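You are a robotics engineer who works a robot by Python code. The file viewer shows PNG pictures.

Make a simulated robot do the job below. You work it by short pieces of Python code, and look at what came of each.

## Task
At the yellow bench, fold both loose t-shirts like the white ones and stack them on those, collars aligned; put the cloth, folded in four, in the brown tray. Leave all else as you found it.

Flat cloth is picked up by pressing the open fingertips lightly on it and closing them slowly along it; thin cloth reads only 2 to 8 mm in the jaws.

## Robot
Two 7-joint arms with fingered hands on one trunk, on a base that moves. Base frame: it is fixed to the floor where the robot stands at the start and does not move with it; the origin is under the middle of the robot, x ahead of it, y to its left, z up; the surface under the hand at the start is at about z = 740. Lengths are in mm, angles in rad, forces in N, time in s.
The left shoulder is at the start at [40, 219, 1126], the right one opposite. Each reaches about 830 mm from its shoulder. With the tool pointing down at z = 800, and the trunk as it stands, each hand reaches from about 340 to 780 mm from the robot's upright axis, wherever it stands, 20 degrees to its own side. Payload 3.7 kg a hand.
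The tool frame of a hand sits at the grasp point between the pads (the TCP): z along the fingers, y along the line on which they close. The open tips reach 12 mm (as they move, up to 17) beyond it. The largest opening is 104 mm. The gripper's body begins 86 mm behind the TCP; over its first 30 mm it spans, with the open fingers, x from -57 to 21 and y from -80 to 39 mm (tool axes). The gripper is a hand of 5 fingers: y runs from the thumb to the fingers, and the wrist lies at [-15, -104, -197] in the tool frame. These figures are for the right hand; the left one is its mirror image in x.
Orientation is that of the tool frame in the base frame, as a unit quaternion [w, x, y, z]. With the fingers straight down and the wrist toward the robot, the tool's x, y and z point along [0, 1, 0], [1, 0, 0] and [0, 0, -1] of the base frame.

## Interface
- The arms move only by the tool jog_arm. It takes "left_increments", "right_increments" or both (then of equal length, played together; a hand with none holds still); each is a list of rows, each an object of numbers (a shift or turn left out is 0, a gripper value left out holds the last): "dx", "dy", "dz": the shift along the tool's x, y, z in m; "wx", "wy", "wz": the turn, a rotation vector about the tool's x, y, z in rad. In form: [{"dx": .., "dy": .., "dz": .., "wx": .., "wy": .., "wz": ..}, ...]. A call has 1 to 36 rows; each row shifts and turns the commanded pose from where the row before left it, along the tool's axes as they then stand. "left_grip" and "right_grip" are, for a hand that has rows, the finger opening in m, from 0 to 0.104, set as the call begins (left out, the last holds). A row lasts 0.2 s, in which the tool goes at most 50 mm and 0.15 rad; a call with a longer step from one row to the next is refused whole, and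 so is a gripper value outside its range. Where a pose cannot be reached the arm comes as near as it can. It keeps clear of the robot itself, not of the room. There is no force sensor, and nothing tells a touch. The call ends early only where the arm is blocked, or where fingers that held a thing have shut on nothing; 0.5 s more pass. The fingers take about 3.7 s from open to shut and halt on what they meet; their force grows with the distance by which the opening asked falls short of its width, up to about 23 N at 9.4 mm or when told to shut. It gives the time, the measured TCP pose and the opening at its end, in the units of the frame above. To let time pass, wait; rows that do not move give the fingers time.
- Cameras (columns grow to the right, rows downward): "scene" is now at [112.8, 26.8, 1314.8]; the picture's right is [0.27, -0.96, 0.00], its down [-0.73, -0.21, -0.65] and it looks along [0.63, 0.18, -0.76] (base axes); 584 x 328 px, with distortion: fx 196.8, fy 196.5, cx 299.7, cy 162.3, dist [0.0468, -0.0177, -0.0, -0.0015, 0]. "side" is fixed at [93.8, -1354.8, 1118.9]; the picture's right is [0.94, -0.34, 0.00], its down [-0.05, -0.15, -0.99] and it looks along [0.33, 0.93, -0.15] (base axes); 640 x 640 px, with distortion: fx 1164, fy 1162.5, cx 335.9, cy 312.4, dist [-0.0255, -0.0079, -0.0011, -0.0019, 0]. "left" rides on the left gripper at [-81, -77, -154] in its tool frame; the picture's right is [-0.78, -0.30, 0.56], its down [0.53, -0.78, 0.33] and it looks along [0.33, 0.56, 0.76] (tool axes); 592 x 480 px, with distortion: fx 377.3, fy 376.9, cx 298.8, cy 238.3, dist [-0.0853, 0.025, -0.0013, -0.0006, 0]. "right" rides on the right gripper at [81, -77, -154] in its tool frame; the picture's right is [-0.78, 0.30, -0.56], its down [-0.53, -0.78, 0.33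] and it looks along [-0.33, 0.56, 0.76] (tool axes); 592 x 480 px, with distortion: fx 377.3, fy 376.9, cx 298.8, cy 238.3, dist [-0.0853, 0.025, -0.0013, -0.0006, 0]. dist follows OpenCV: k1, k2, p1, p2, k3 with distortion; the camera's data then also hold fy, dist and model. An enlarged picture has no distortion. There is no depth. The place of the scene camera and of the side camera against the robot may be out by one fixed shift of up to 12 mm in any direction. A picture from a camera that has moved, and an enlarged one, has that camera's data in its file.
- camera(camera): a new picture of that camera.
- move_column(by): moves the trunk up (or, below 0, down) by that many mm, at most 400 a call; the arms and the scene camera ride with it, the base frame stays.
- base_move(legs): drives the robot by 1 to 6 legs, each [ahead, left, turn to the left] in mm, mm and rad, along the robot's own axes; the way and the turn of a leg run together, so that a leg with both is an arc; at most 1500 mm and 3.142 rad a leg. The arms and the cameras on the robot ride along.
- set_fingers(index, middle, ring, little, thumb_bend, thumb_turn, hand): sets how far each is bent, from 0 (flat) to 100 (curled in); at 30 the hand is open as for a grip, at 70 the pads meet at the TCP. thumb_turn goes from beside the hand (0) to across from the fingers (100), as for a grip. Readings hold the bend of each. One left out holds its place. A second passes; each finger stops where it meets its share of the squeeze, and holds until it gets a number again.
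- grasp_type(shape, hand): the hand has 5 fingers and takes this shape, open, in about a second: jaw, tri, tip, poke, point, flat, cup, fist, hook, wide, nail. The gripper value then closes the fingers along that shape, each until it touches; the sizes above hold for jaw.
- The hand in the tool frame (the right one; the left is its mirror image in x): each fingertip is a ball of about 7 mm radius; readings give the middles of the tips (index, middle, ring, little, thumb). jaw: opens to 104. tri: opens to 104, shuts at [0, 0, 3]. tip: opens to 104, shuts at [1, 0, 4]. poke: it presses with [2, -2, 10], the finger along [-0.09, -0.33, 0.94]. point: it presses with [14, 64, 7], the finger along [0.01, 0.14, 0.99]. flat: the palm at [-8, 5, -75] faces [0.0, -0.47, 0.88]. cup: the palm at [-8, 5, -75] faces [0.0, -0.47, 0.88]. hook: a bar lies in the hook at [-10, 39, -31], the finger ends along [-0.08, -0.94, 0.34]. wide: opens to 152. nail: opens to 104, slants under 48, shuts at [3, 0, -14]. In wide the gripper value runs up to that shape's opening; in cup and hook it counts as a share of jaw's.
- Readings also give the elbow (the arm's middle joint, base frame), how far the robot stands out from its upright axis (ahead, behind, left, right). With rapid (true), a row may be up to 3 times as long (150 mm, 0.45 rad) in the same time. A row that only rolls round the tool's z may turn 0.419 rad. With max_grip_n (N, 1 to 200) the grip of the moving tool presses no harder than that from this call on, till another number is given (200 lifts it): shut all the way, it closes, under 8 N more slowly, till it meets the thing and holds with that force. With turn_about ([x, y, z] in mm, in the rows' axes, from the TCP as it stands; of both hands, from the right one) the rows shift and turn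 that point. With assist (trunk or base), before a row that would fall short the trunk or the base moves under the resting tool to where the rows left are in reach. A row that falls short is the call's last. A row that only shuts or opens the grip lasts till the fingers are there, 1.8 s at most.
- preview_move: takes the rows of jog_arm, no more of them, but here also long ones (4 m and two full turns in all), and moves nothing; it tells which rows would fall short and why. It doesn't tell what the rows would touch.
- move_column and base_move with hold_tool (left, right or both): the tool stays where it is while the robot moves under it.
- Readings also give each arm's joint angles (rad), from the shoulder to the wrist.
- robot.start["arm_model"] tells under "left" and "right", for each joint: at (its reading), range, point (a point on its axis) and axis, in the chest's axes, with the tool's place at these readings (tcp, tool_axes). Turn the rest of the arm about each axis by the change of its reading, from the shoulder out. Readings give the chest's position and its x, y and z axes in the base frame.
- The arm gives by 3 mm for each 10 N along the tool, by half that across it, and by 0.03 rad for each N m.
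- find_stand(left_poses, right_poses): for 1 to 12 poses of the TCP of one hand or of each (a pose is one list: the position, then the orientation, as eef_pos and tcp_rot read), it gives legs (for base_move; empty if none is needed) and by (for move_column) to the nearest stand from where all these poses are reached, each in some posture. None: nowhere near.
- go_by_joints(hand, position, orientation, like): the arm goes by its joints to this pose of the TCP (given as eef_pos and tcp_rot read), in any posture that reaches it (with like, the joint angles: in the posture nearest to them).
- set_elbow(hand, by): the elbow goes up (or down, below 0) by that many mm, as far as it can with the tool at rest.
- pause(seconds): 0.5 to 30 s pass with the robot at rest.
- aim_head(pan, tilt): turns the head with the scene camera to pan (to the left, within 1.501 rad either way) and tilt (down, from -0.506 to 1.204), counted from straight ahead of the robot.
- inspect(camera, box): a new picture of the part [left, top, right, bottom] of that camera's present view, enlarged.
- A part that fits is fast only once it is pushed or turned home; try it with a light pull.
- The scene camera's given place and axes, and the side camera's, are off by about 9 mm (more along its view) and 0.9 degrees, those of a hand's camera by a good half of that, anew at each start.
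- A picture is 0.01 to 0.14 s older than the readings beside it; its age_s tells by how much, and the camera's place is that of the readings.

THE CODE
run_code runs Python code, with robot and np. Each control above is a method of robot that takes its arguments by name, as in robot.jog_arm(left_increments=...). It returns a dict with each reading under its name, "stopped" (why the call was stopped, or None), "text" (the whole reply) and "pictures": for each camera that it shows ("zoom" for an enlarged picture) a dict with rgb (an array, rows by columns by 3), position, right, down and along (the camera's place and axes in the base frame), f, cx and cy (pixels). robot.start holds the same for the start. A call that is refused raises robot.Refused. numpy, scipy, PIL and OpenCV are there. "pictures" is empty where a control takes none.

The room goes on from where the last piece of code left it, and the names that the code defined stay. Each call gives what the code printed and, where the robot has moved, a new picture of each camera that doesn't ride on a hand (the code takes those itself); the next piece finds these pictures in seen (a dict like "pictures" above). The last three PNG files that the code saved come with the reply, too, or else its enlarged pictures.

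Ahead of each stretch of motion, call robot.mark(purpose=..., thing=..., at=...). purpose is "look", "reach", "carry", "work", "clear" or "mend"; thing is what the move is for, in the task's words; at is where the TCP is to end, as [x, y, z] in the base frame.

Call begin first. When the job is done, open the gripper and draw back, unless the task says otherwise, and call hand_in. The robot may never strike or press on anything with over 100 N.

Request:
begin()

```text
The code runs in /workdir/runs/start0.
time: 0.0
left_eef_pos: [408.6, 291.6, 934.5]
left_tcp_rot: [0.002, 0.707, 0.707, 0.002]
left_opening: 103.5
left_shape: jaw
left_bend: [30.0, 30.0, 30.0, 30.0, 30.0, 97.0]
left_fingertips: [[-6.2, 58.0, 2.9], [11.4, 58.8, 4.5], [28.5, 60.4, 0.1], [43.0, 56.8, -19.4], [-0.3, -59.1, 2.5]]
left_joint angles: [0.415, 0.981, -0.141, 2.344, 0.881, -1.7, 0.696]
left_elbow: [130.1, 480.9, 970.1]
right_eef_pos: [562.0, -85.5, 970.2]
right_tcp_rot: [-0.001, 0.71, 0.705, -0.004]
right_opening: 103.7
right_shape: jaw
right_bend: [30.0, 30.0, 30.0, 30.0, 30.0, 97.0]
right_fingertips: [[5.9, 58.3, 3.3], [-10.8, 58.5, 2.9], [-28.3, 59.0, 0.0], [-43.2, 57.3, -18.2], [0.5, -59.1, 1.0]]
right_joint angles: [1.328, 0.452, -1.098, 1.688, -2.34, 1.646, -2.124]
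right_elbow: [327.2, -340.9, 1064.0]
trunk travel left (down, up): [-363.0, 108.0]
robot x, y, heading: [2.0, -2.0, -0.003]
stands out: [640.0, 370.0, 560.0, 410.0]
chest position: [2.0, 1.1, 1125.4]
chest axes: [[1.0, 0.0, -0.0018], [0.0, 1.0, -0.001], [0.0018, 0.001, 1.0]]
head pan, tilt: [0.274, 0.857]
at 0 s; pictures: scene, side
```

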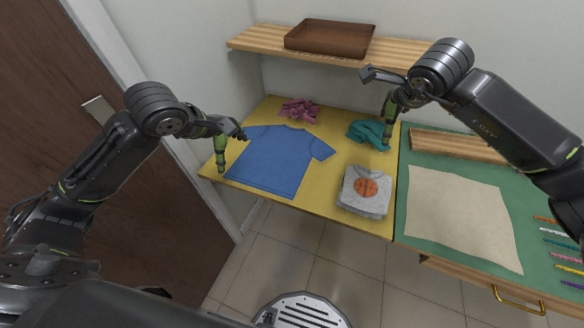

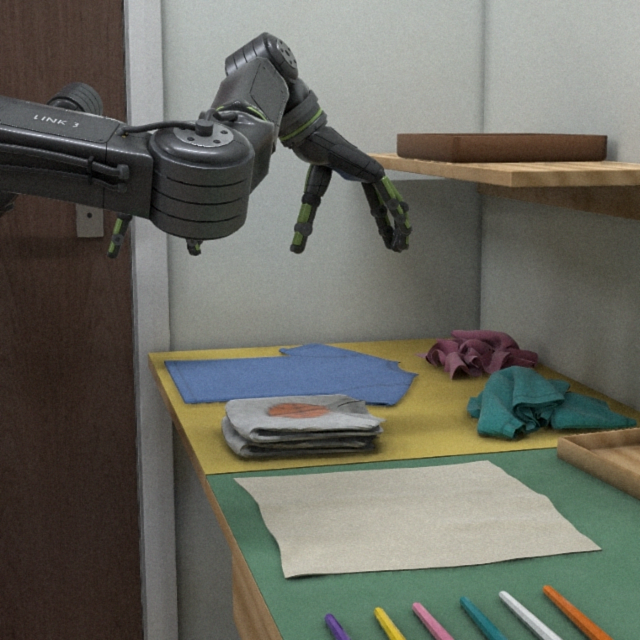

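```python
import cv2, json
from PIL import Image
print(robot.start.keys())
for k,v in robot.start['pictures'].items():
    print(k,{a:(b if a!='rgb' else b.shape) for a,b in v.items()})
print(robot.start['arm_model'])
r=robot.inspect(camera='scene',box=[190,80,410,250])
Image.fromarray(r['pictures']['zoom']['rgb']).save('a.png')
print({a:(b if a!='rgb' else b.shape) for a,b in r['pictures']['zoom'].items()})
r=robot.inspect(camera='side',box=[400,300,640,480])
Image.fromarray(r['pictures']['zoom']['rgb']).save('b.png')
r=robot.inspect(camera='side',box=[140,300,430,480])
Image.fromarray(r['pictures']['zoom']['rgb']).save('c.png')
```

```text
dict_keys(['stopped', 'text', 'time', 'left_eef_pos', 'left_tcp_rot', 'left_opening', 'left_shape', 'left_bend', 'left_fingertips', 'left_joint angles', 'left_elbow', 'right_eef_pos', 'right_tcp_rot', 'right_opening', 'right_shape', 'right_bend', 'right_fingertips', 'right_joint angles', 'right_elbow', 'trunk travel left (down, up)', 'robot x, y, heading', 'stands out', 'chest position', 'chest axes', 'head pan, tilt', 'pictures', 'arm_model'])
scene {'position': array([ 112.8,   26.8, 1314.8]), 'right': array([ 2.714e-01, -9.625e-01,  5.000e-04]), 'down': array([-0.7292, -0.2059, -0.6526]), 'along': array([ 0.6282,  0.1767, -0.7577]), 'f': 196.8, 'cx': 299.7, 'cy': 162.3, 'fy': 196.5, 'dist': array([ 0.0468, -0.0177, -0.    , -0.0015,  0.    ]), 'model': 'radial', 'age_s': 0.121, 'rgb': (328, 584, 3)}
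right {'position': array([ 486.7,   -3.5, 1124.5]), 'right': array([ 0.2943, -0.7759,  0.558 ]), 'down': array([-0.7833, -0.5303, -0.3243]), 'along': array([ 0.5476, -0.3417, -0.7638]), 'f': 377.3, 'cx': 298.8, 'cy': 238.3, 'fy': 376.9, 'dist': array([-0.0853,  0.025 , -0.0013, -0.0006,  0.    ]), 'model': 'radial', 'age_s': 0.101, 'rgb': (480, 592, 3)}
left {'position': array([ 331.1,  209.9, 1088.2]), 'right': array([-0.2924, -0.7765, -0.5582]), 'down': array([-0.7746,  0.5345, -0.3378]), 'along': array([ 0.5608,  0.3337, -0.7578]), 'f': 377.3, 'cx': 298.8, 'cy': 238.3, 'fy': 376.9, 'dist': array([-0.0853,  0.025 , -0.0013, -0.0006,  0.    ]), 'model': 'radial', 'age_s': 0.099, 'rgb': (480, 592, 3)}
side {'position': array([   93.8, -1354.8,  1118.9]), 'right': array([ 0.9422, -0.3351,  0.    ]), 'down': array([-0.0518, -0.1456, -0.988 ]), 'along': array([ 0.331 ,  0.9309, -0.1546]), 'f': 1164.0, 'cx': 335.9, 'cy': 312.4, 'fy': 1162.5, 'dist': array([-0.0255, -0.0079, -0.0011, -0.0019,  0.    ]), 'model': 'radial', 'age_s': 0.088, 'rgb': (640, 640, 3)}
{'left': {'at': [0.41469, 0.98105, -0.14155, 2.34398, 0.88087, -1.69978, 0.69656], 'range': [[-1.15192, 2.96706], [-0.40143, 2.56563], [-2.56563, 2.56563], [0.03491, 2.51327], [-2.86234, 2.86234], [-2.00713, 2.00713], [-3.00197, 3.00197]], 'point': [[38.0, 149.5, 0.8], [38.0, 218.0, 0.9], [59.4, 297.1, -47.4], [128.4, 480.2, -154.3], [194.1, 431.3, -104.6], [298.6, 304.4, 7.8], [332.2, 304.6, -35.8]], 'axis': [[0.0, -1.0, -0.001], [0.9145, -0.0004, 0.4046], [-0.225, -0.8316, 0.5078], [0.2039, -0.5498, -0.81], [-0.5247, 0.6371, -0.5645], [-0.5077, -0.7666, -0.3932], [-0.6102, -0.0023, 0.7923]], 'slides': [False, False, False, False, False, False, False], 'tcp': [405.1, 290.0, -188.4], 'tool_axes': [[-0.0008, 1.0, 0.0023],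 [0.9999, 0.0008, 0.0105], [0.0105, 0.0023, -0.9999]]}, 'right': {'at': [1.3275, 0.45134, -1.09799, 1.68861, -2.34118, 1.64654, -2.12354], 'range': [[-1.15192, 2.96706], [-0.40143, 2.56563], [-2.56563, 2.56563], [0.03491, 2.51327], [-2.86234, 2.86234], [-2.00713, 2.00713], [-3.00197, 3.00197]], 'point': [[38.0, -151.8, 0.5], [38.0, -220.3, 0.4], [121.1, -261.8, -20.1], [324.9, -342.5, -61.0], [378.9, -270.0, -29.5], [454.6, -101.5, 44.8], [487.5, -101.8, 0.7]], 'axis': [[0.0, -1.0, -0.001], [-0.2392, 0.001, -0.971], [0.8738, -0.4359, -0.2157], [0.0201, -0.4107, 0.9115], [0.3799, 0.8465, 0.373], [-0.6777, 0.5292, -0.5107], [0.5991, -0.0054, -0.8006]], 'slides': [False, False, False, False, False, False, False], 'tcp': [558.5, -87.5, -152.8], 'tool_axes': [[0.0071, 1.0, -0.0014], [1.0, -0.0071, -0.0033], [-0.0033, -0.0014, -1.0]]}}
{'position': array([ 112.8,   26.8, 1314.8]), 'right': array([ 2.714e-01, -9.625e-01,  5.000e-04]), 'down': array([-0.7292, -0.2059, -0.6526]), 'along': array([ 0.6282,  0.1767, -0.7577]), 'f': 381.4, 'cx': 290.9, 'cy': 158.4, 'age_s': 0.121, 'rgb': (327, 584, 3)}
at 0 s; pictures: a.png, b.png, c.png
```

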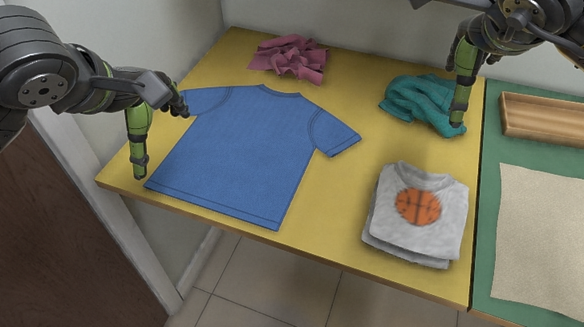

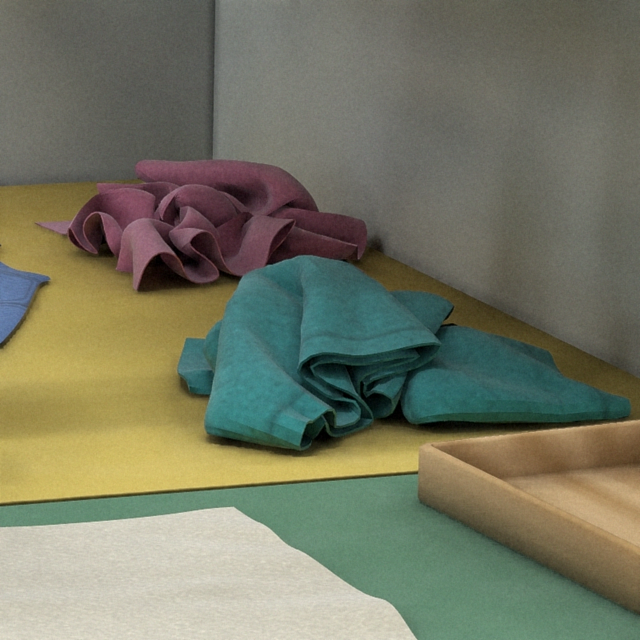

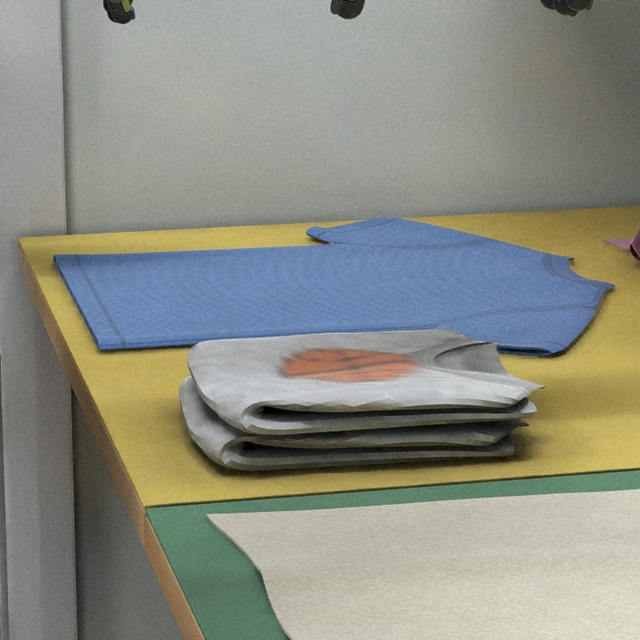

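```python
from scipy.spatial.transform import Rotation as Rot
def save(p,name,scale=1):
    im=Image.fromarray(p['rgb'] if isinstance(p,dict) else p)
    if scale!=1: im=im.resize((int(im.width*scale),int(im.height*scale)),Image.LANCZOS)
    im.save(name)
def Kd(p):
    K=np.array([[p['f'],0,p['cx']],[0,p.get('fy',p['f']),p['cy']],[0,0,1.]])
    return K,np.array(p.get('dist',np.zeros(5)),float)
def RC(p): return np.array([p['right'],p['down'],p['along']],float)
def ray(p,u,v):
    K,d=Kd(p)
    n=cv2.undistortPoints(np.array([[[u,v]]],float),K,d)[0,0]
    r=RC(p).T@np.array([n[0],n[1],1.]); return r/np.linalg.norm(r)
def hit(p,u,v,z=740):
    r=ray(p,u,v); o=np.array(p['position'],float); return o+r*(z-o[2])/r[2]
def proj(p,P):
    K,d=Kd(p); P=np.atleast_2d(np.array(P,float))
    c=(P-np.array(p['position']))@RC(p).T
    return cv2.projectPoints(c.reshape(-1,1,3),np.zeros(3),np.zeros(3),K,d)[0].reshape(-1,2)
def tri(*obs):
    A=np.zeros((3,3));b=np.zeros(3)
    for p,u,v in obs:
        r=ray(p,u,v);M=np.eye(3)-np.outer(r,r);A+=M;b+=M@np.array(p['position'])
    X=np.linalg.solve(A,b)
    return X,[np.linalg.norm(np.cross(X-np.array(p['position']),ray(p,u,v))) for p,u,v in obs]
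def ortho(p,x0,x1,y0,y1,z=740,s=1.0,grid=50):
    # top view: up = +x, left = +y
    H=int((x1-x0)*s);W=int((y1-y0)*s)
    xs=x1-(np.arange(H)+.5)/s; ys=y1-(np.arange(W)+.5)/s
    X,Y=np.meshgrid(xs,ys,indexing='ij')
    P=np.stack([X,Y,np.full_like(X,z)],-1).reshape(-1,3)
    c=(P-np.array(p['position']))@RC(p).T
    K,d=Kd(p)
    zz=np.maximum(c[:,2],1e-3); a=c[:,0]/zz;b=c[:,1]/zz;r2=a*a+b*b
    f=1+d[0]*r2+d[1]*r2**2+d[4]*r2**3
    ad=a*f+2*d[2]*a*b+d[3]*(r2+2*a*a); bd=b*f+d[2]*(r2+2*b*b)+2*d[3]*a*b
    u=K[0,0]*ad+K[0,2];v=K[1,1]*bd+K[1,2]
    bad=(c[:,2]<1)|(r2>3.5); u[bad]=-10;v[bad]=-10
    im=cv2.remap(np.ascontiguousarray(p['rgb']),u.reshape(H,W).astype(np.float32),v.reshape(H,W).astype(np.float32),cv2.INTER_CUBIC)
    if grid:
        ov=im.copy()
        for x in range(int(np.ceil(x0/grid))*grid,int(x1)+1,grid):
            r=int((x1-x)*s);cv2.line(ov,(0,r),(W,r),(255,255,255),1)
        for y in range(int(np.ceil(y0/grid))*grid,int(y1)+1,grid):
            cc=int((y1-y)*s);cv2.line(ov,(cc,0),(cc,H),(255,255,255),1)
        im=cv2.addWeighted(ov,.3,im,.7,0)
        for x in range(int(np.ceil(x0/grid))*grid,int(x1)+1,grid):
            cv2.putText(im,str(x),(2,int((x1-x)*s)-2),cv2.FONT_HERSHEY_SIMPLEX,.4,(255,0,0),1)
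        for y in range(int(np.ceil(y0/grid))*grid,int(y1)+1,grid):
            cv2.putText(im,str(y),(int((y1-y)*s)+2,H-4),cv2.FONT_HERSHEY_SIMPLEX,.4,(255,0,0),1)
    return im
def cam(c): return robot.camera(camera=c)['pictures'][c]
def zoom(c,box): return robot.inspect(camera=c,box=[int(b) for b in box])['pictures']['zoom']
np.set_printoptions(precision=1,suppress=True,linewidth=160)
L0=cam('left');R0=cam('right')
save(L0,'a.png',1.5);save(R0,'b.png',1.5)
Z0=zoom('scene',[190,80,410,250])
save(ortho(Z0,350,1000,-200,700,740,1.2),'c.png')
```

```text
at 0 s; pictures: a.png, b.png, c.png
```

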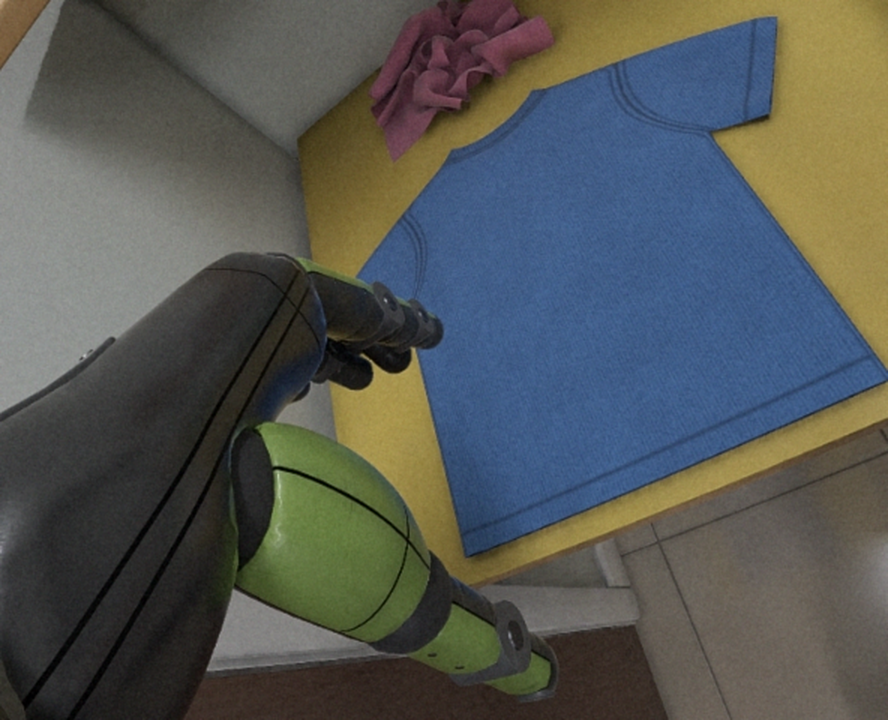

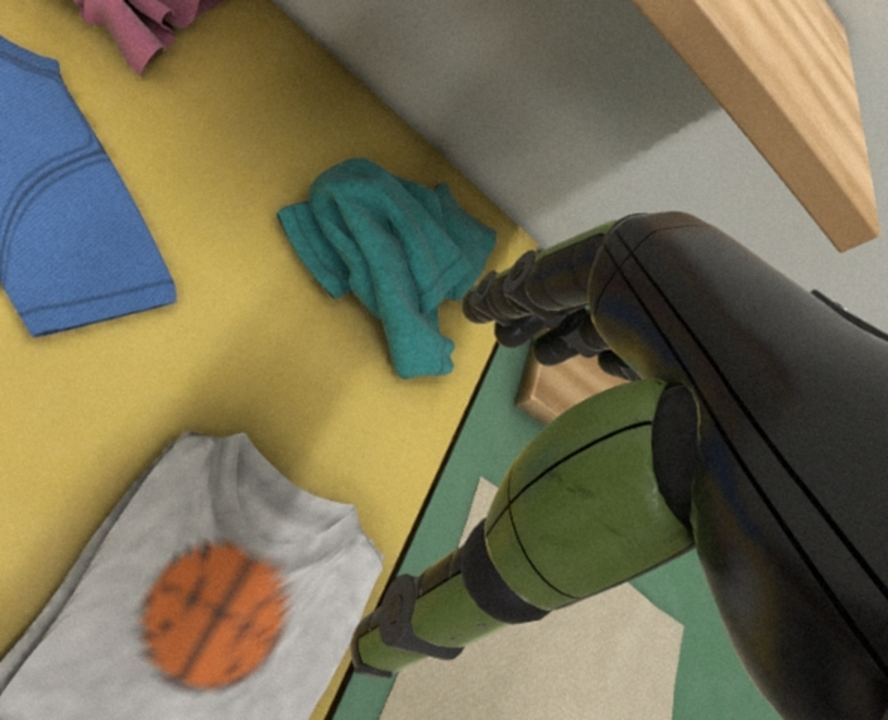

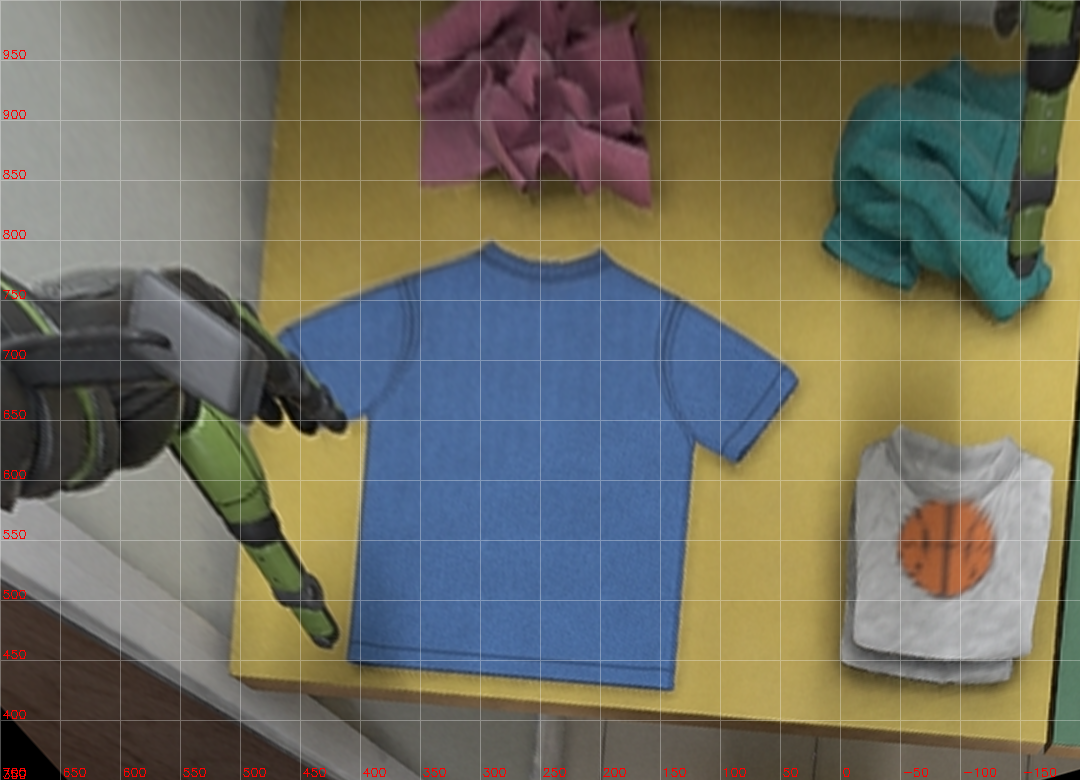

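```python
save(ortho(L0,350,1050,-200,600,740,1.2),'a.png')
save(ortho(R0,350,1050,-300,500,740,1.2),'b.png')
S0=cam('side')
Zs=zoom('side',[205,365,405,485]); save(Zs,'c.png',1.6)
print({a:(b if a!='rgb' else b.shape) for a,b in Zs.items()})
```

```text
{'position': array([   93.8, -1354.8,  1118.9]), 'right': array([ 0.9, -0.3,  0. ]), 'down': array([-0.1, -0.1, -1. ]), 'along': array([ 0.3,  0.9, -0.2]), 'f': 3721.7, 'cx': 418.5, 'cy': -40.9, 'age_s': 0.088, 'rgb': (640, 640, 3)}
at 0 s; pictures: a.png, b.png, c.png
```

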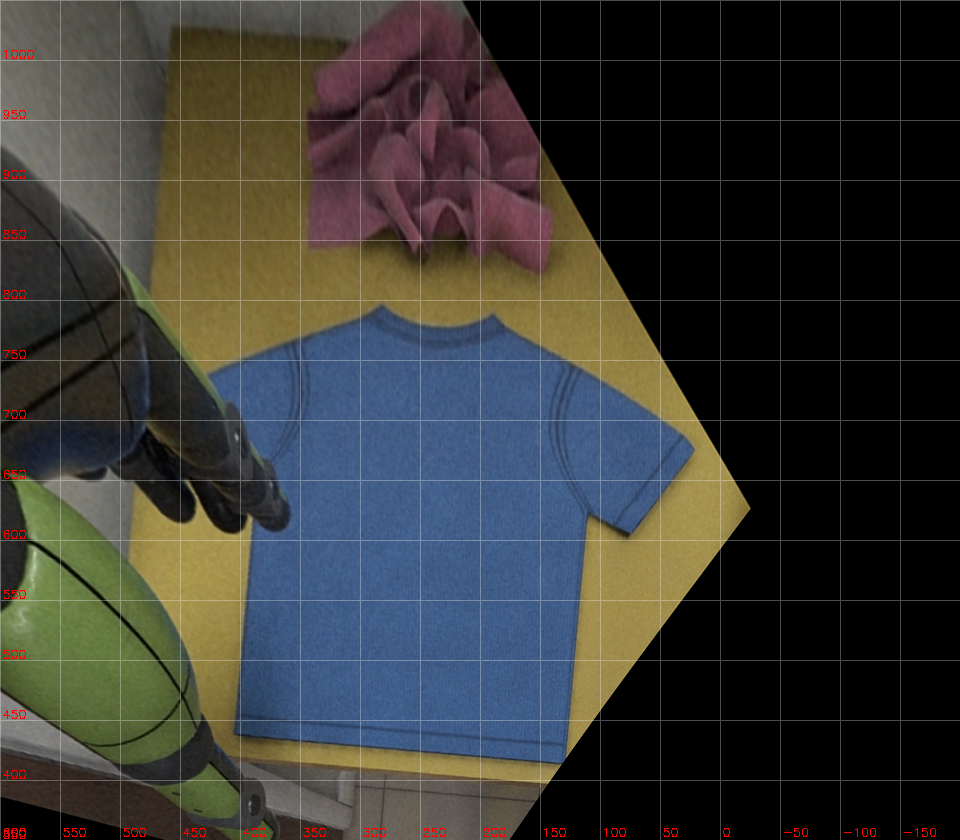

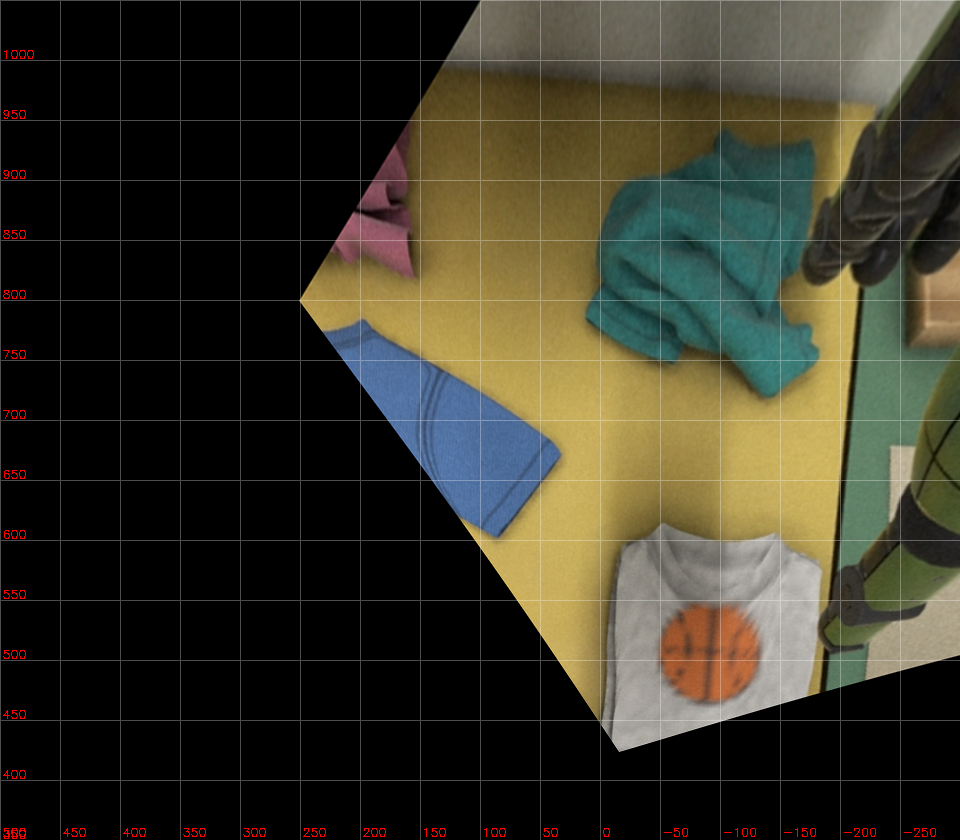

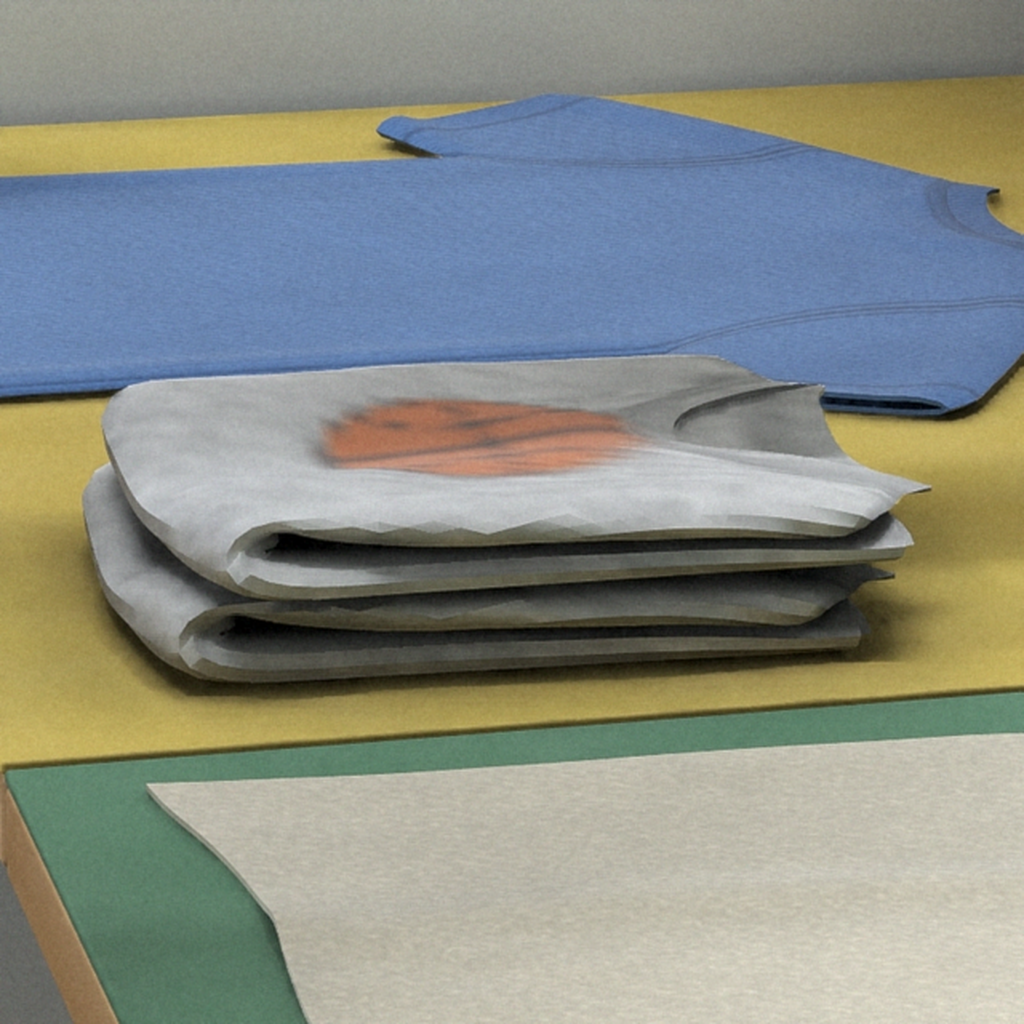

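```python
SC0=cam('scene')
Z1=zoom('scene',[200,0,460,146]); save(Z1,'a.png',1.8)
Z2=zoom('scene',[40,60,400,328]); save(Z2,'b.png',1.8)
Z3=zoom('side',[350,60,640,350]); save(Z3,'c.png',1.5)
```

```text
at 0 s; pictures: a.png, b.png, c.png
```

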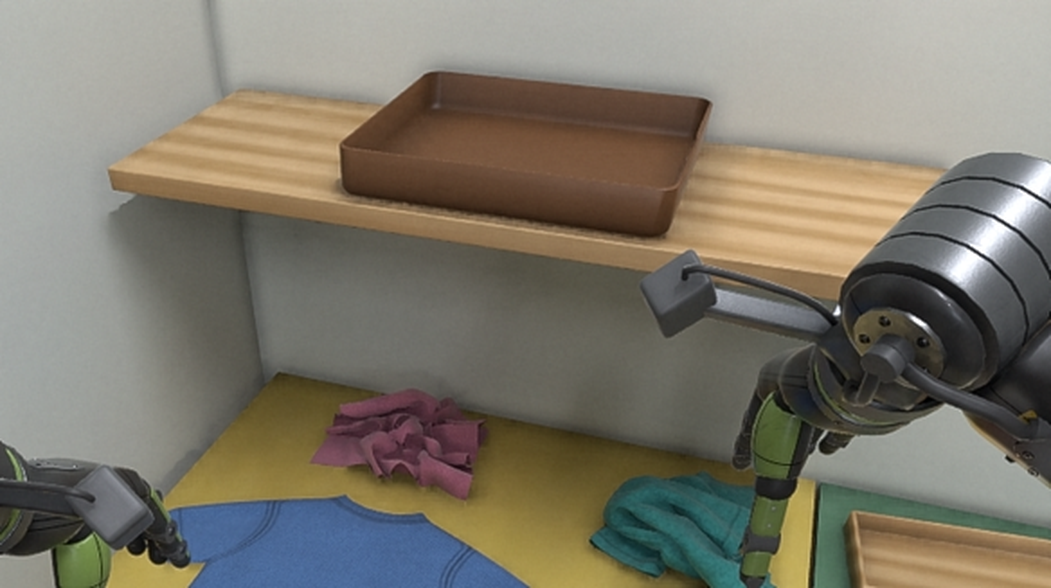

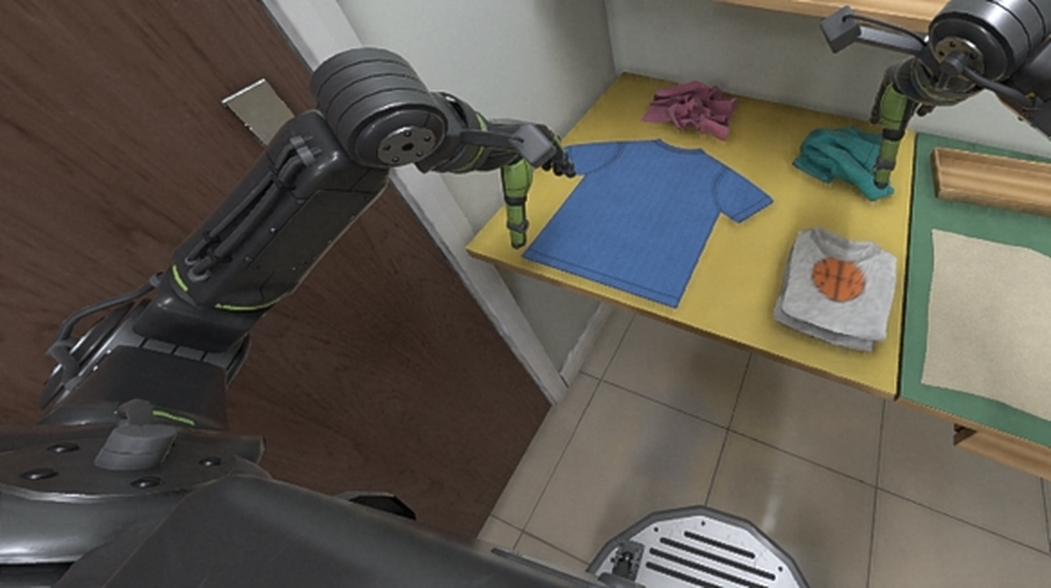

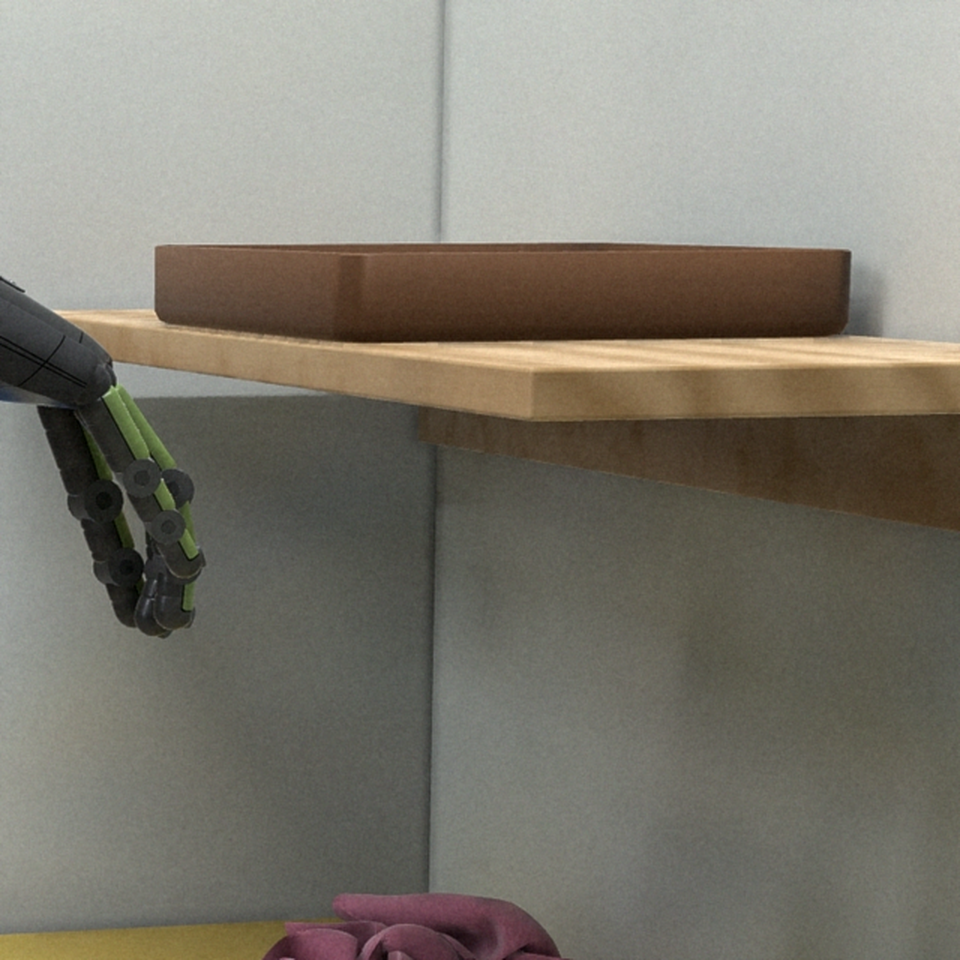

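```python
from scipy.optimize import least_squares
Zside=zoom('side',[140,300,430,480])
def o2p(p,c,r,x1,y1,s=1.2,z=740): return tuple(proj(p,[x1-r/s,y1-c/s,z])[0])
obs=[]
for n,(c,r) in dict(HL=(348,661),HR=(673,689),ST=(798,380),SI=(737,462),AP=(694,441),CL=(491,241),CR=(601,249),FL=(230,674),FR=(1048,743),WL=(901,425),WR=(1009,436),PK=(421,185)).items(): obs.append(('scene',Z0,n,*o2p(Z0,c,r,1000,700)))
for n,(c,r) in dict(HL=(235,734),HR=(565,764),ST=(695,449),SI=(628,536),AP=(588,514),CL=(382,304),CR=(493,314),BL=(172,26),PK=(309,247)).items(): obs.append(('left',L0,n,*o2p(L0,c,r,1050,600)))
for n,(c,r) in dict(ST=(561,455),SI=(498,538),CR=(364,319),WL=(663,523),WR=(775,533)).items(): obs.append(('right',R0,n,*o2p(R0,c,r,1050,500)))
for n,(c,r) in dict(HL=(55,255),HR=(101,351),CL=(573,258),CR=(614,285),FL=(19,237),FR=(146,507),WL=(498,343),WR=(545,386),PK=(603,242)).items(): obs.append(('side',Zside,n,c,r))
obs.append(('scene',Z1,'BL',278/1.8,372/1.8))
def Rq(q): return Rot.from_quat([q[1],q[2],q[3],q[0]]).as_matrix()
def tips(r,h): return np.array(r[h+'_eef_pos'])+np.array(r[h+'_fingertips'])@Rq(r[h+'_tcp_rot']).T
st=robot.start
def marked(p,P,sc=1):
    im=np.array(Image.fromarray(p['rgb']).resize((int(p['rgb'].shape[1]*sc),int(p['rgb'].shape[0]*sc)),Image.LANCZOS))
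    for u,v in proj(p,P): cv2.drawMarker(im,(int((u+.5)*sc),int((v+.5)*sc)),(255,0,0),cv2.MARKER_CROSS,8,1)
    return im
TP=np.vstack([tips(st,'left'),tips(st,'right')])
Za=zoom('side',[90,180,430,290]); save(marked(Za,TP,1.6),'a.png')
Zb=zoom('scene',[200,110,260,190]);Zc=zoom('scene',[360,80,420,160])
save(np.vstack([marked(Zb,TP,1.5),marked(Zc,TP,1.5)]),'b.png')
save(np.hstack([marked(L0,TP),marked(R0,TP)]),'c.png')
for n in sorted(set(o[2] for o in obs)):
    X,e=tri(*[(o[1],o[3],o[4]) for o in obs if o[2]==n]); print(n,X,np.array(e))
```

```text
Traceback (most recent call last):
  File "code5", line 22, in <module>
    save(np.hstack([marked(L0,TP),marked(R0,TP)]),'c.png')
                                  ~~~~~~^^^^^^^
  File "code5", line 16, in marked
    for u,v in proj(p,P): cv2.drawMarker(im,(int((u+.5)*sc),int((v+.5)*sc)),(255,0,0),cv2.MARKER_CROSS,8,1)
                          ~~~~~~~~~~~~~~^^^^^^^^^^^^^^^^^^^^^^^^^^^^^^^^^^^^^^^^^^^^^^^^^^^^^^^^^^^^^^^^^^^
cv2.error: OpenCV(4.12.0) :-1: error: (-5:Bad argument) in function 'drawMarker'
> Overload resolution failed:
>  - Can't parse 'position'. Sequence item with index 0 has a wrong type
>  - Can't parse 'position'. Sequence item with index 0 has a wrong type
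at 0 s; pictures: a.png, b.png
```

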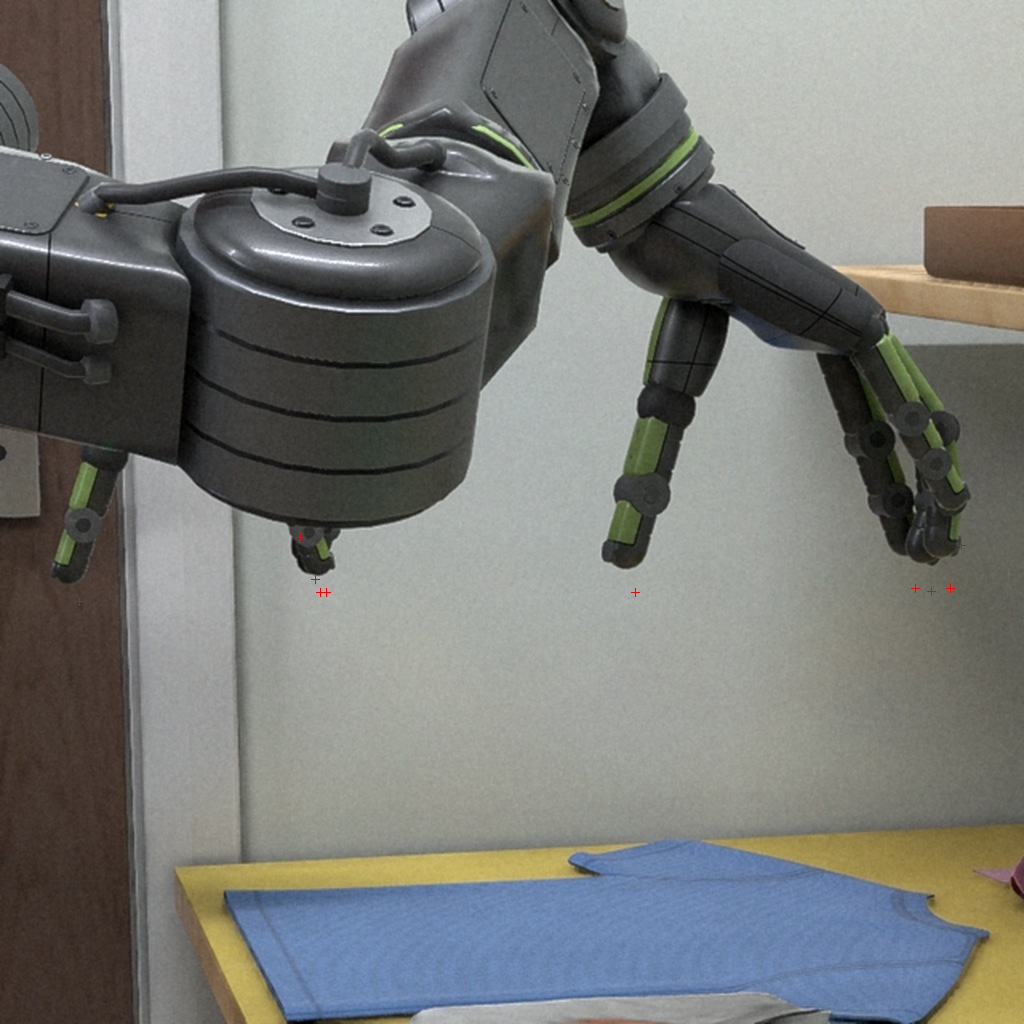

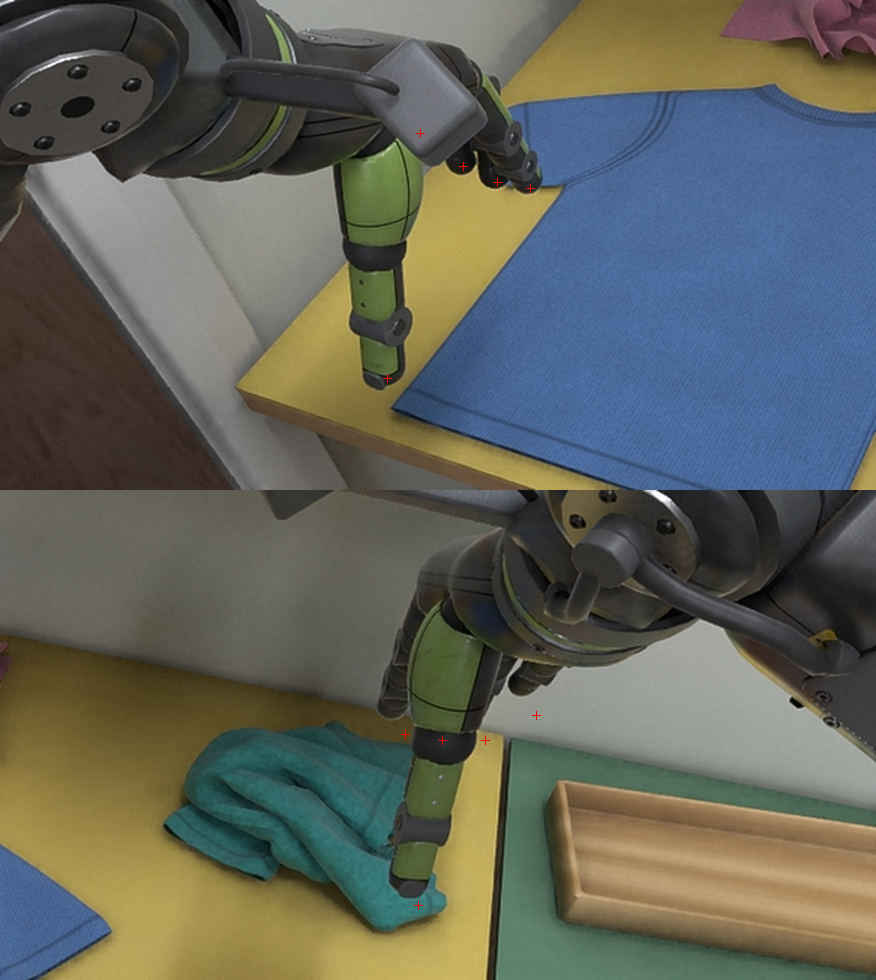

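```python
def marked(p,P,sc=1):
    im=np.array(Image.fromarray(p['rgb']).resize((int(p['rgb'].shape[1]*sc),int(p['rgb'].shape[0]*sc)),Image.LANCZOS))
    for u,v in proj(p,P):
        if abs(u)<3000 and abs(v)<3000: cv2.drawMarker(im,(int((u+.5)*sc),int((v+.5)*sc)),(255,0,0),cv2.MARKER_CROSS,8,1)
    return im
save(np.hstack([marked(L0,TP[:5],1.3),marked(R0,TP[5:],1.3)]),'c.png')
def corr(p,c):
    q=dict(p);R=RC(p); q['position']=np.array(p['position'])+R.T@c[:3]
    R2=Rot.from_rotvec(c[3:6]).as_matrix()@R
    q['right'],q['down'],q['along']=R2; return q
known=[('side',Za,TP[4],70/1.6,566/1.6),('side',Za,TP[9],625/1.6,549/1.6),('side',Za,TP[1],316/1.6,557/1.6),('side',Za,TP[5],899/1.6,540/1.6),
('scene',Zb,TP[4],383/1.5,374/1.5),('scene',Zb,TP[0],531/1.5,180/1.5),('scene',Zb,TP[1],494/1.5,176/1.5),('scene',Zb,TP[2],461/1.5,163/1.5),
('scene',Zc,TP[9],411/1.5,390/1.5),('scene',Zc,TP[5],394/1.5,215/1.5)]
names=sorted(set(o[2] for o in obs));cams=['scene','side','left','right']
X0=np.array([tri(*[(o[1],o[3],o[4]) for o in obs if o[2]==n])[0] for n in names])
def res(x):
    C={c:x[6*i:6*i+6] for i,c in enumerate(cams)};X=x[26:].reshape(-1,3);zt,th=x[24:26];r=[]
    for c,p,n,u,v in obs:
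        q=corr(p,C[c]);r+=list(np.cross(X[names.index(n)]-q['position'],ray(q,u,v))/1.5)
    for c,p,P,u,v in known:
        q=corr(p,C[c]);r+=list(np.cross(P-q['position'],ray(q,u,v))/3.5)
    for c in cams:
        k=1 if c in('scene','side') else .55
        r+=list(C[c][:3]/(6*k))+list(C[c][3:]/(.009*k))
    for n in names:
        z=X[names.index(n)][2]
        if n in('FL','FR','BL'): r.append((z-zt)/.5)
        if n in('HL','HR','ST','SI','AP','CL','CR'): r.append((z-zt-th)/1.5)
    r.append((th-4)/2)
    return np.array(r)
s=least_squares(res,np.r_[np.zeros(24),740,4,X0.ravel()])
CC={c:s.x[6*i:6*i+6] for i,c in enumerate(cams)}
for c in cams: print(c,CC[c][:3],np.degrees(CC[c][3:]))
print('table',s.x[24:26],'rms',np.sqrt(np.mean(s.fun**2)))
PT=dict(zip(names,s.x[26:].reshape(-1,3)))
for n in names: print(n,PT[n])
z1=corr(Z1,CC['scene']);z3=corr(Z3,CC['side']);z2=corr(Z2,CC['scene']);za=corr(Za,CC['side'])
print('tray FL top',tri((z1,342/1.8,146/1.8),(z3,156/1.5,247/1.5)))
print('tray FR top',tri((z1,672/1.8,191/1.8),(z3,352/1.5,254/1.5)))
print('tray BR top',tri((z1,711/1.8,101/1.8),(z3,850/1.5,251/1.5)))
print('shelf FR',tri((corr(R0,CC['right']),842/1.5,251/1.5),(z3,533/1.5,420/1.5)))
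print('floor wall',hit(z2,553/1.8,406/1.8,0),hit(z2,490/1.8,517/1.8,0),hit(z2,570/1.8,385/1.8,0),hit(z2,615/1.8,308/1.8,0))
print('wall corner',tri((z1,243/1.8,215/1.8),(z3,436/1.5,450/1.5)))
```

```text
scene [ 3.4  6.6 -3.6] [ 0.   0.2 -0.6]
side [ 2.7  2.1 -0.1] [ 0.5 -0.   0.1]
left [-2.2 -1.   6.1] [ 0.1 -0.1 -0.2]
right [-0.   0.9  0.9] [ 0. -0.  0.]
table [740.9   4.5] rms 0.39439039140366733
AP [617.3 116.3 745.6]
BL [1017.4  453.1  740.9]
CL [785.8 282.7 745.4]
CR [778.1 192.4 745.2]
FL [434.5 506.8 740.9]
FR [ 369.6 -173.8  740.8]
HL [440.3 403.1 746.3]
HR [415.1 134.9 744.3]
PK [835.1 342.  742.9]
SI [599.7  82.4 745.2]
ST [667.3  30.6 745.8]
WL [601.6 -49.1 775.2]
WR [ 595.1 -134.3  771.9]
tray FL top (array([ 766.4,  254.4, 1097.6]), [np.float64(0.5327123920193784), np.float64(0.5327123920191005)])
tray FR top (array([ 744.4,    5.7, 1096.3]), [np.float64(1.015319063404677), np.float64(1.0153190634044797)])
tray BR top (array([ 953.9,  -14.9, 1096.9]), [np.float64(1.2420659397160243), np.float64(1.24206593971563)])
shelf FR (array([ 713.7, -203.8, 1047.4]), [np.float64(2.5448190062471645), np.float64(2.5448190062468363)])
floor wall [414. 539.   0.] [125.1 566.1   0. ] [483.4 518.1   0. ] [764.1 485.8   0. ]
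wall corner (array([994.3, 449.3, 969.9]), [np.float64(22.703680068711165), np.float64(22.70368006871088)])
at 0 s; pictures: c.png
```

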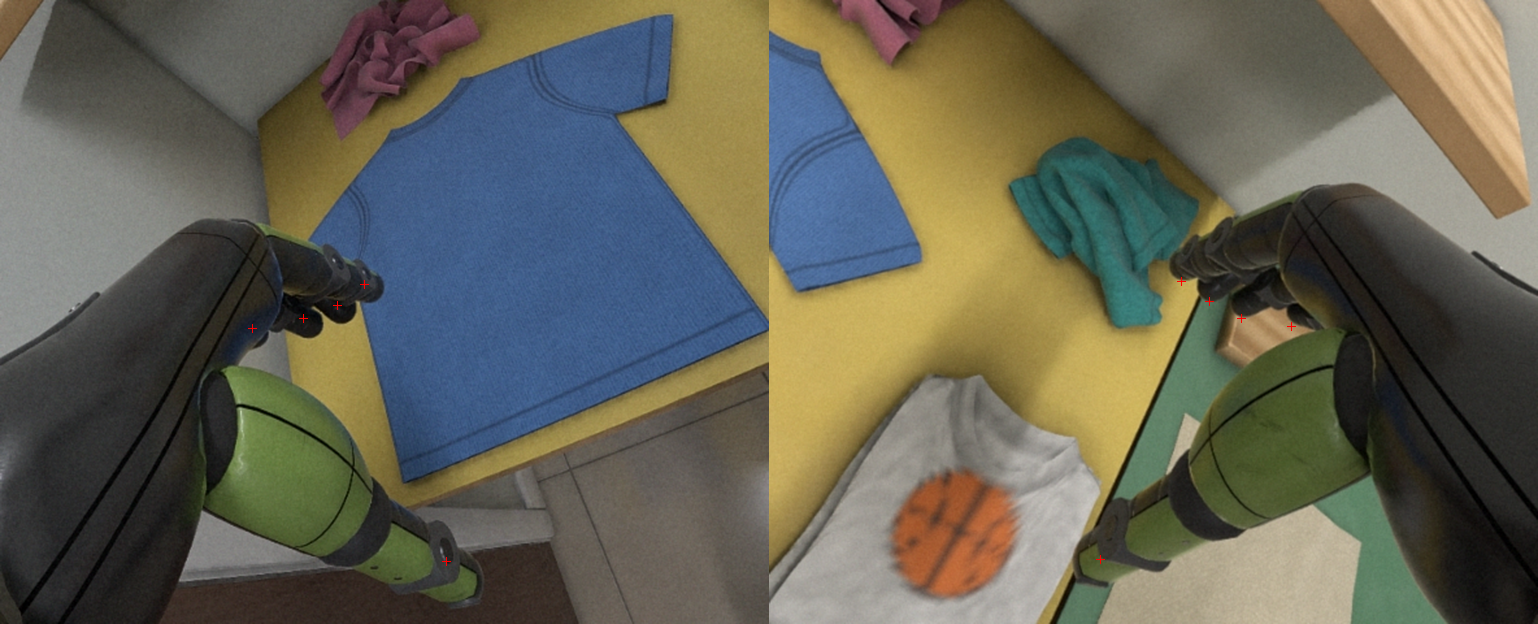

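```python
known+= [('left',L0,TP[i],u/1.3,v/1.3) for i,u,v in[(0,369,287),(1,340,308),(2,308,322),(4,461,584)]]
known+= [('right',R0,TP[i],(u-769.6)/1.3,v/1.3) for i,u,v in[(5,1186,262),(6,1215,284),(7,1250,301),(9,1097,563)]]
s=least_squares(res,s.x)
CC={c:s.x[6*i:6*i+6] for i,c in enumerate(cams)}
for c in cams: print(c,CC[c][:3],np.degrees(CC[c][3:]))
print('table',s.x[24:26],'rms',np.sqrt(np.mean(s.fun**2)))
PT=dict(zip(names,s.x[26:].reshape(-1,3)))
d=PT['FL']-PT['FR']; TH=np.arctan2(-d[0],d[1]); print('bench yaw',np.degrees(TH))
RB=Rot.from_euler('z',TH).as_matrix(); OB=np.array([PT['FR'][0],PT['FR'][1],0])
def W(u,v=None,z=None):
    p=np.array(u,float) if v is None else np.array([u,v,z],float)
    return p@RB.T+OB
def B(P): return (np.array(P,float)-OB)@RB
for n in names: print(n,PT[n],B(PT[n]))
print('robot',B([0,0,0]),'shelf',B([713.7,-203.8,1047]),'tray',B([[766,254,1097],[744,6,1097],[954,-15,1097]]),'door',B([[414,539,0],[125,566,0]]))
r=robot.preview_move(left_increments=[dict(dx=-0.1,dy=0.1,dz=0.1)],right_increments=[dict(dx=0.0,dy=-0.1,dz=0.1)])
print(r)
```

```text
scene [ 3.   6.  -3.5] [ 0.1  0.1 -0.7]
side [1.2 2.2 0.7] [ 0.5 -0.1  0. ]
left [-2.5 -1.7  6.1] [ 0.2 -0.2 -0.4]
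right [-0.8  3.5  2.7] [-0.   0.  -0.1]
table [740.9   4.4] rms 0.4400117878447604
bench yaw -5.5104467104871215
AP [616.6 115.7 745.5] [218.9 312.  745.5]
BL [1015.4  450.9  740.9] [583.6 683.9 740.9]
CL [784.9 281.5 745.3] [370.5 493.2 745.3]
CR [777.1 191.3 745. ] [371.3 402.6 745. ]
FL [434.4 506.3 740.9] [ -0.  683.3 740.9]
FR [ 368.8 -173.9  740.9] [  0.    0.  740.9]
HL [440.3 402.8 746.3] [ 15.8 580.9 746.3]
HR [414.6 134.7 744.3] [ 16.  311.5 744.3]
PK [834.2 340.7 742.7] [413.8 556.8 742.7]
SI [598.9  81.7 745.1] [204.5 276.5 745.1]
ST [666.   29.9 745.8] [276.3 231.4 745.8]
WL [600.5 -49.6 775. ] [218.7 146.  775. ]
WR [ 594.  -134.5  771.6] [220.4  60.8 771.6]
robot [-383.8  137.6    0. ] shelf [ 346.2    3.3 1047. ] tray [[ 354.3  464.  1097. ]
 [ 356.2  215.1 1097. ]
 [ 567.3  214.3 1097. ]] door [[ -23.5  713.9    0. ]
 [-313.7  713.     0. ]]
{'stopped': None, 'text': 'every row is in reach\nleft fingertips at the last pose, as now bent (base frame): [[566.0, 185.0, 834.0], [567.0, 202.0, 833.0], [568.0, 219.0, 837.0], [565.0, 234.0, 856.0], [449.0, 191.0, 834.0]]\nright fingertips at the last pose, as now bent (base frame): [[518.0, -80.0, 869.0], [519.0, -97.0, 868.0], [519.0, -114.0, 872.0], [517.0, -129.0, 891.0], [401.0, -86.0, 870.0]]', 'every row is in reach': '', 'left fingertips at the last pose, as now bent (base frame)': [[566.0, 185.0, 834.0], [567.0, 202.0, 833.0], [568.0, 219.0, 837.0], [565.0, 234.0, 856.0], [449.0, 191.0, 834.0]], 'right fingertips at the last pose, as now bent (base frame)': [[518.0, -80.0, 869.0], [519.0, -97.0, 868.0], [519.0, -114.0, 872.0], [517.0, -129.0, 891.0], [401.0, -86.0, 870.0]], 'pictures': {}}
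at 0 s; pictures: scene, side
```

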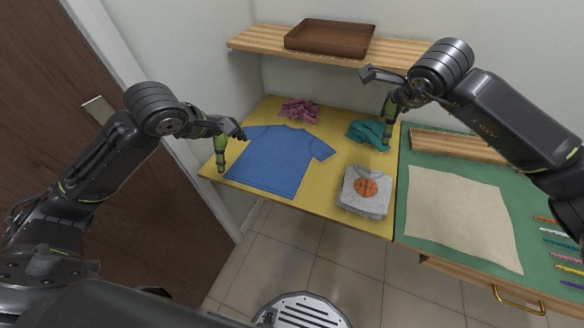

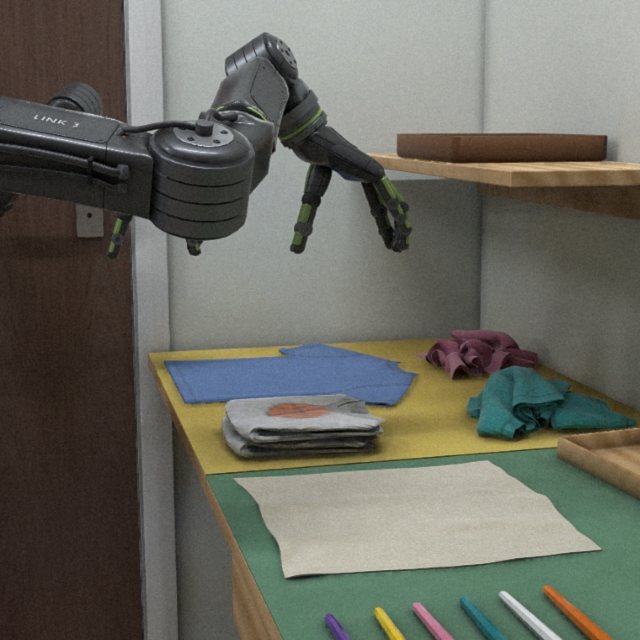

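```python
def cam(c): return corr(robot.camera(camera=c)['pictures'][c],CC[c])
def zoom(c,box): return corr(robot.inspect(camera=c,box=[int(b) for b in box])['pictures']['zoom'],CC[c])
def inB(p):
    q=dict(p);q['position']=B(p['position'])
    for k in('right','down','along'): q[k]=np.array(p[k])@RB
    return q
def zoomB(c,u0,u1,v0,v1,z=745,z2=None):
    p=inB(cam(c));P=[[u,v,zz] for u in(u0,u1) for v in(v0,v1) for zz in(z,z2 or z)]
    uv=proj(p,P);h,w=p['rgb'].shape[:2]
    lo=np.clip(uv.min(0),0,[w-20,h-20]);hi=np.clip(uv.max(0),lo+20,[w,h])
    return inB(zoom(c,[lo[0],lo[1],hi[0],hi[1]]))
def top(u0,u1,v0,v1,z=745,s=2,c='scene',grid=50):
    p=zoomB(c,u0,u1,v0,v1,z); return ortho(p,u0,u1,v0,v1,z,s,grid)
save(top(-20,280,-20,260,775,3),'a.png')
save(top(-20,600,0,700,745,1.5),'b.png')
```

```text
at 0 s; pictures: a.png, b.png
```

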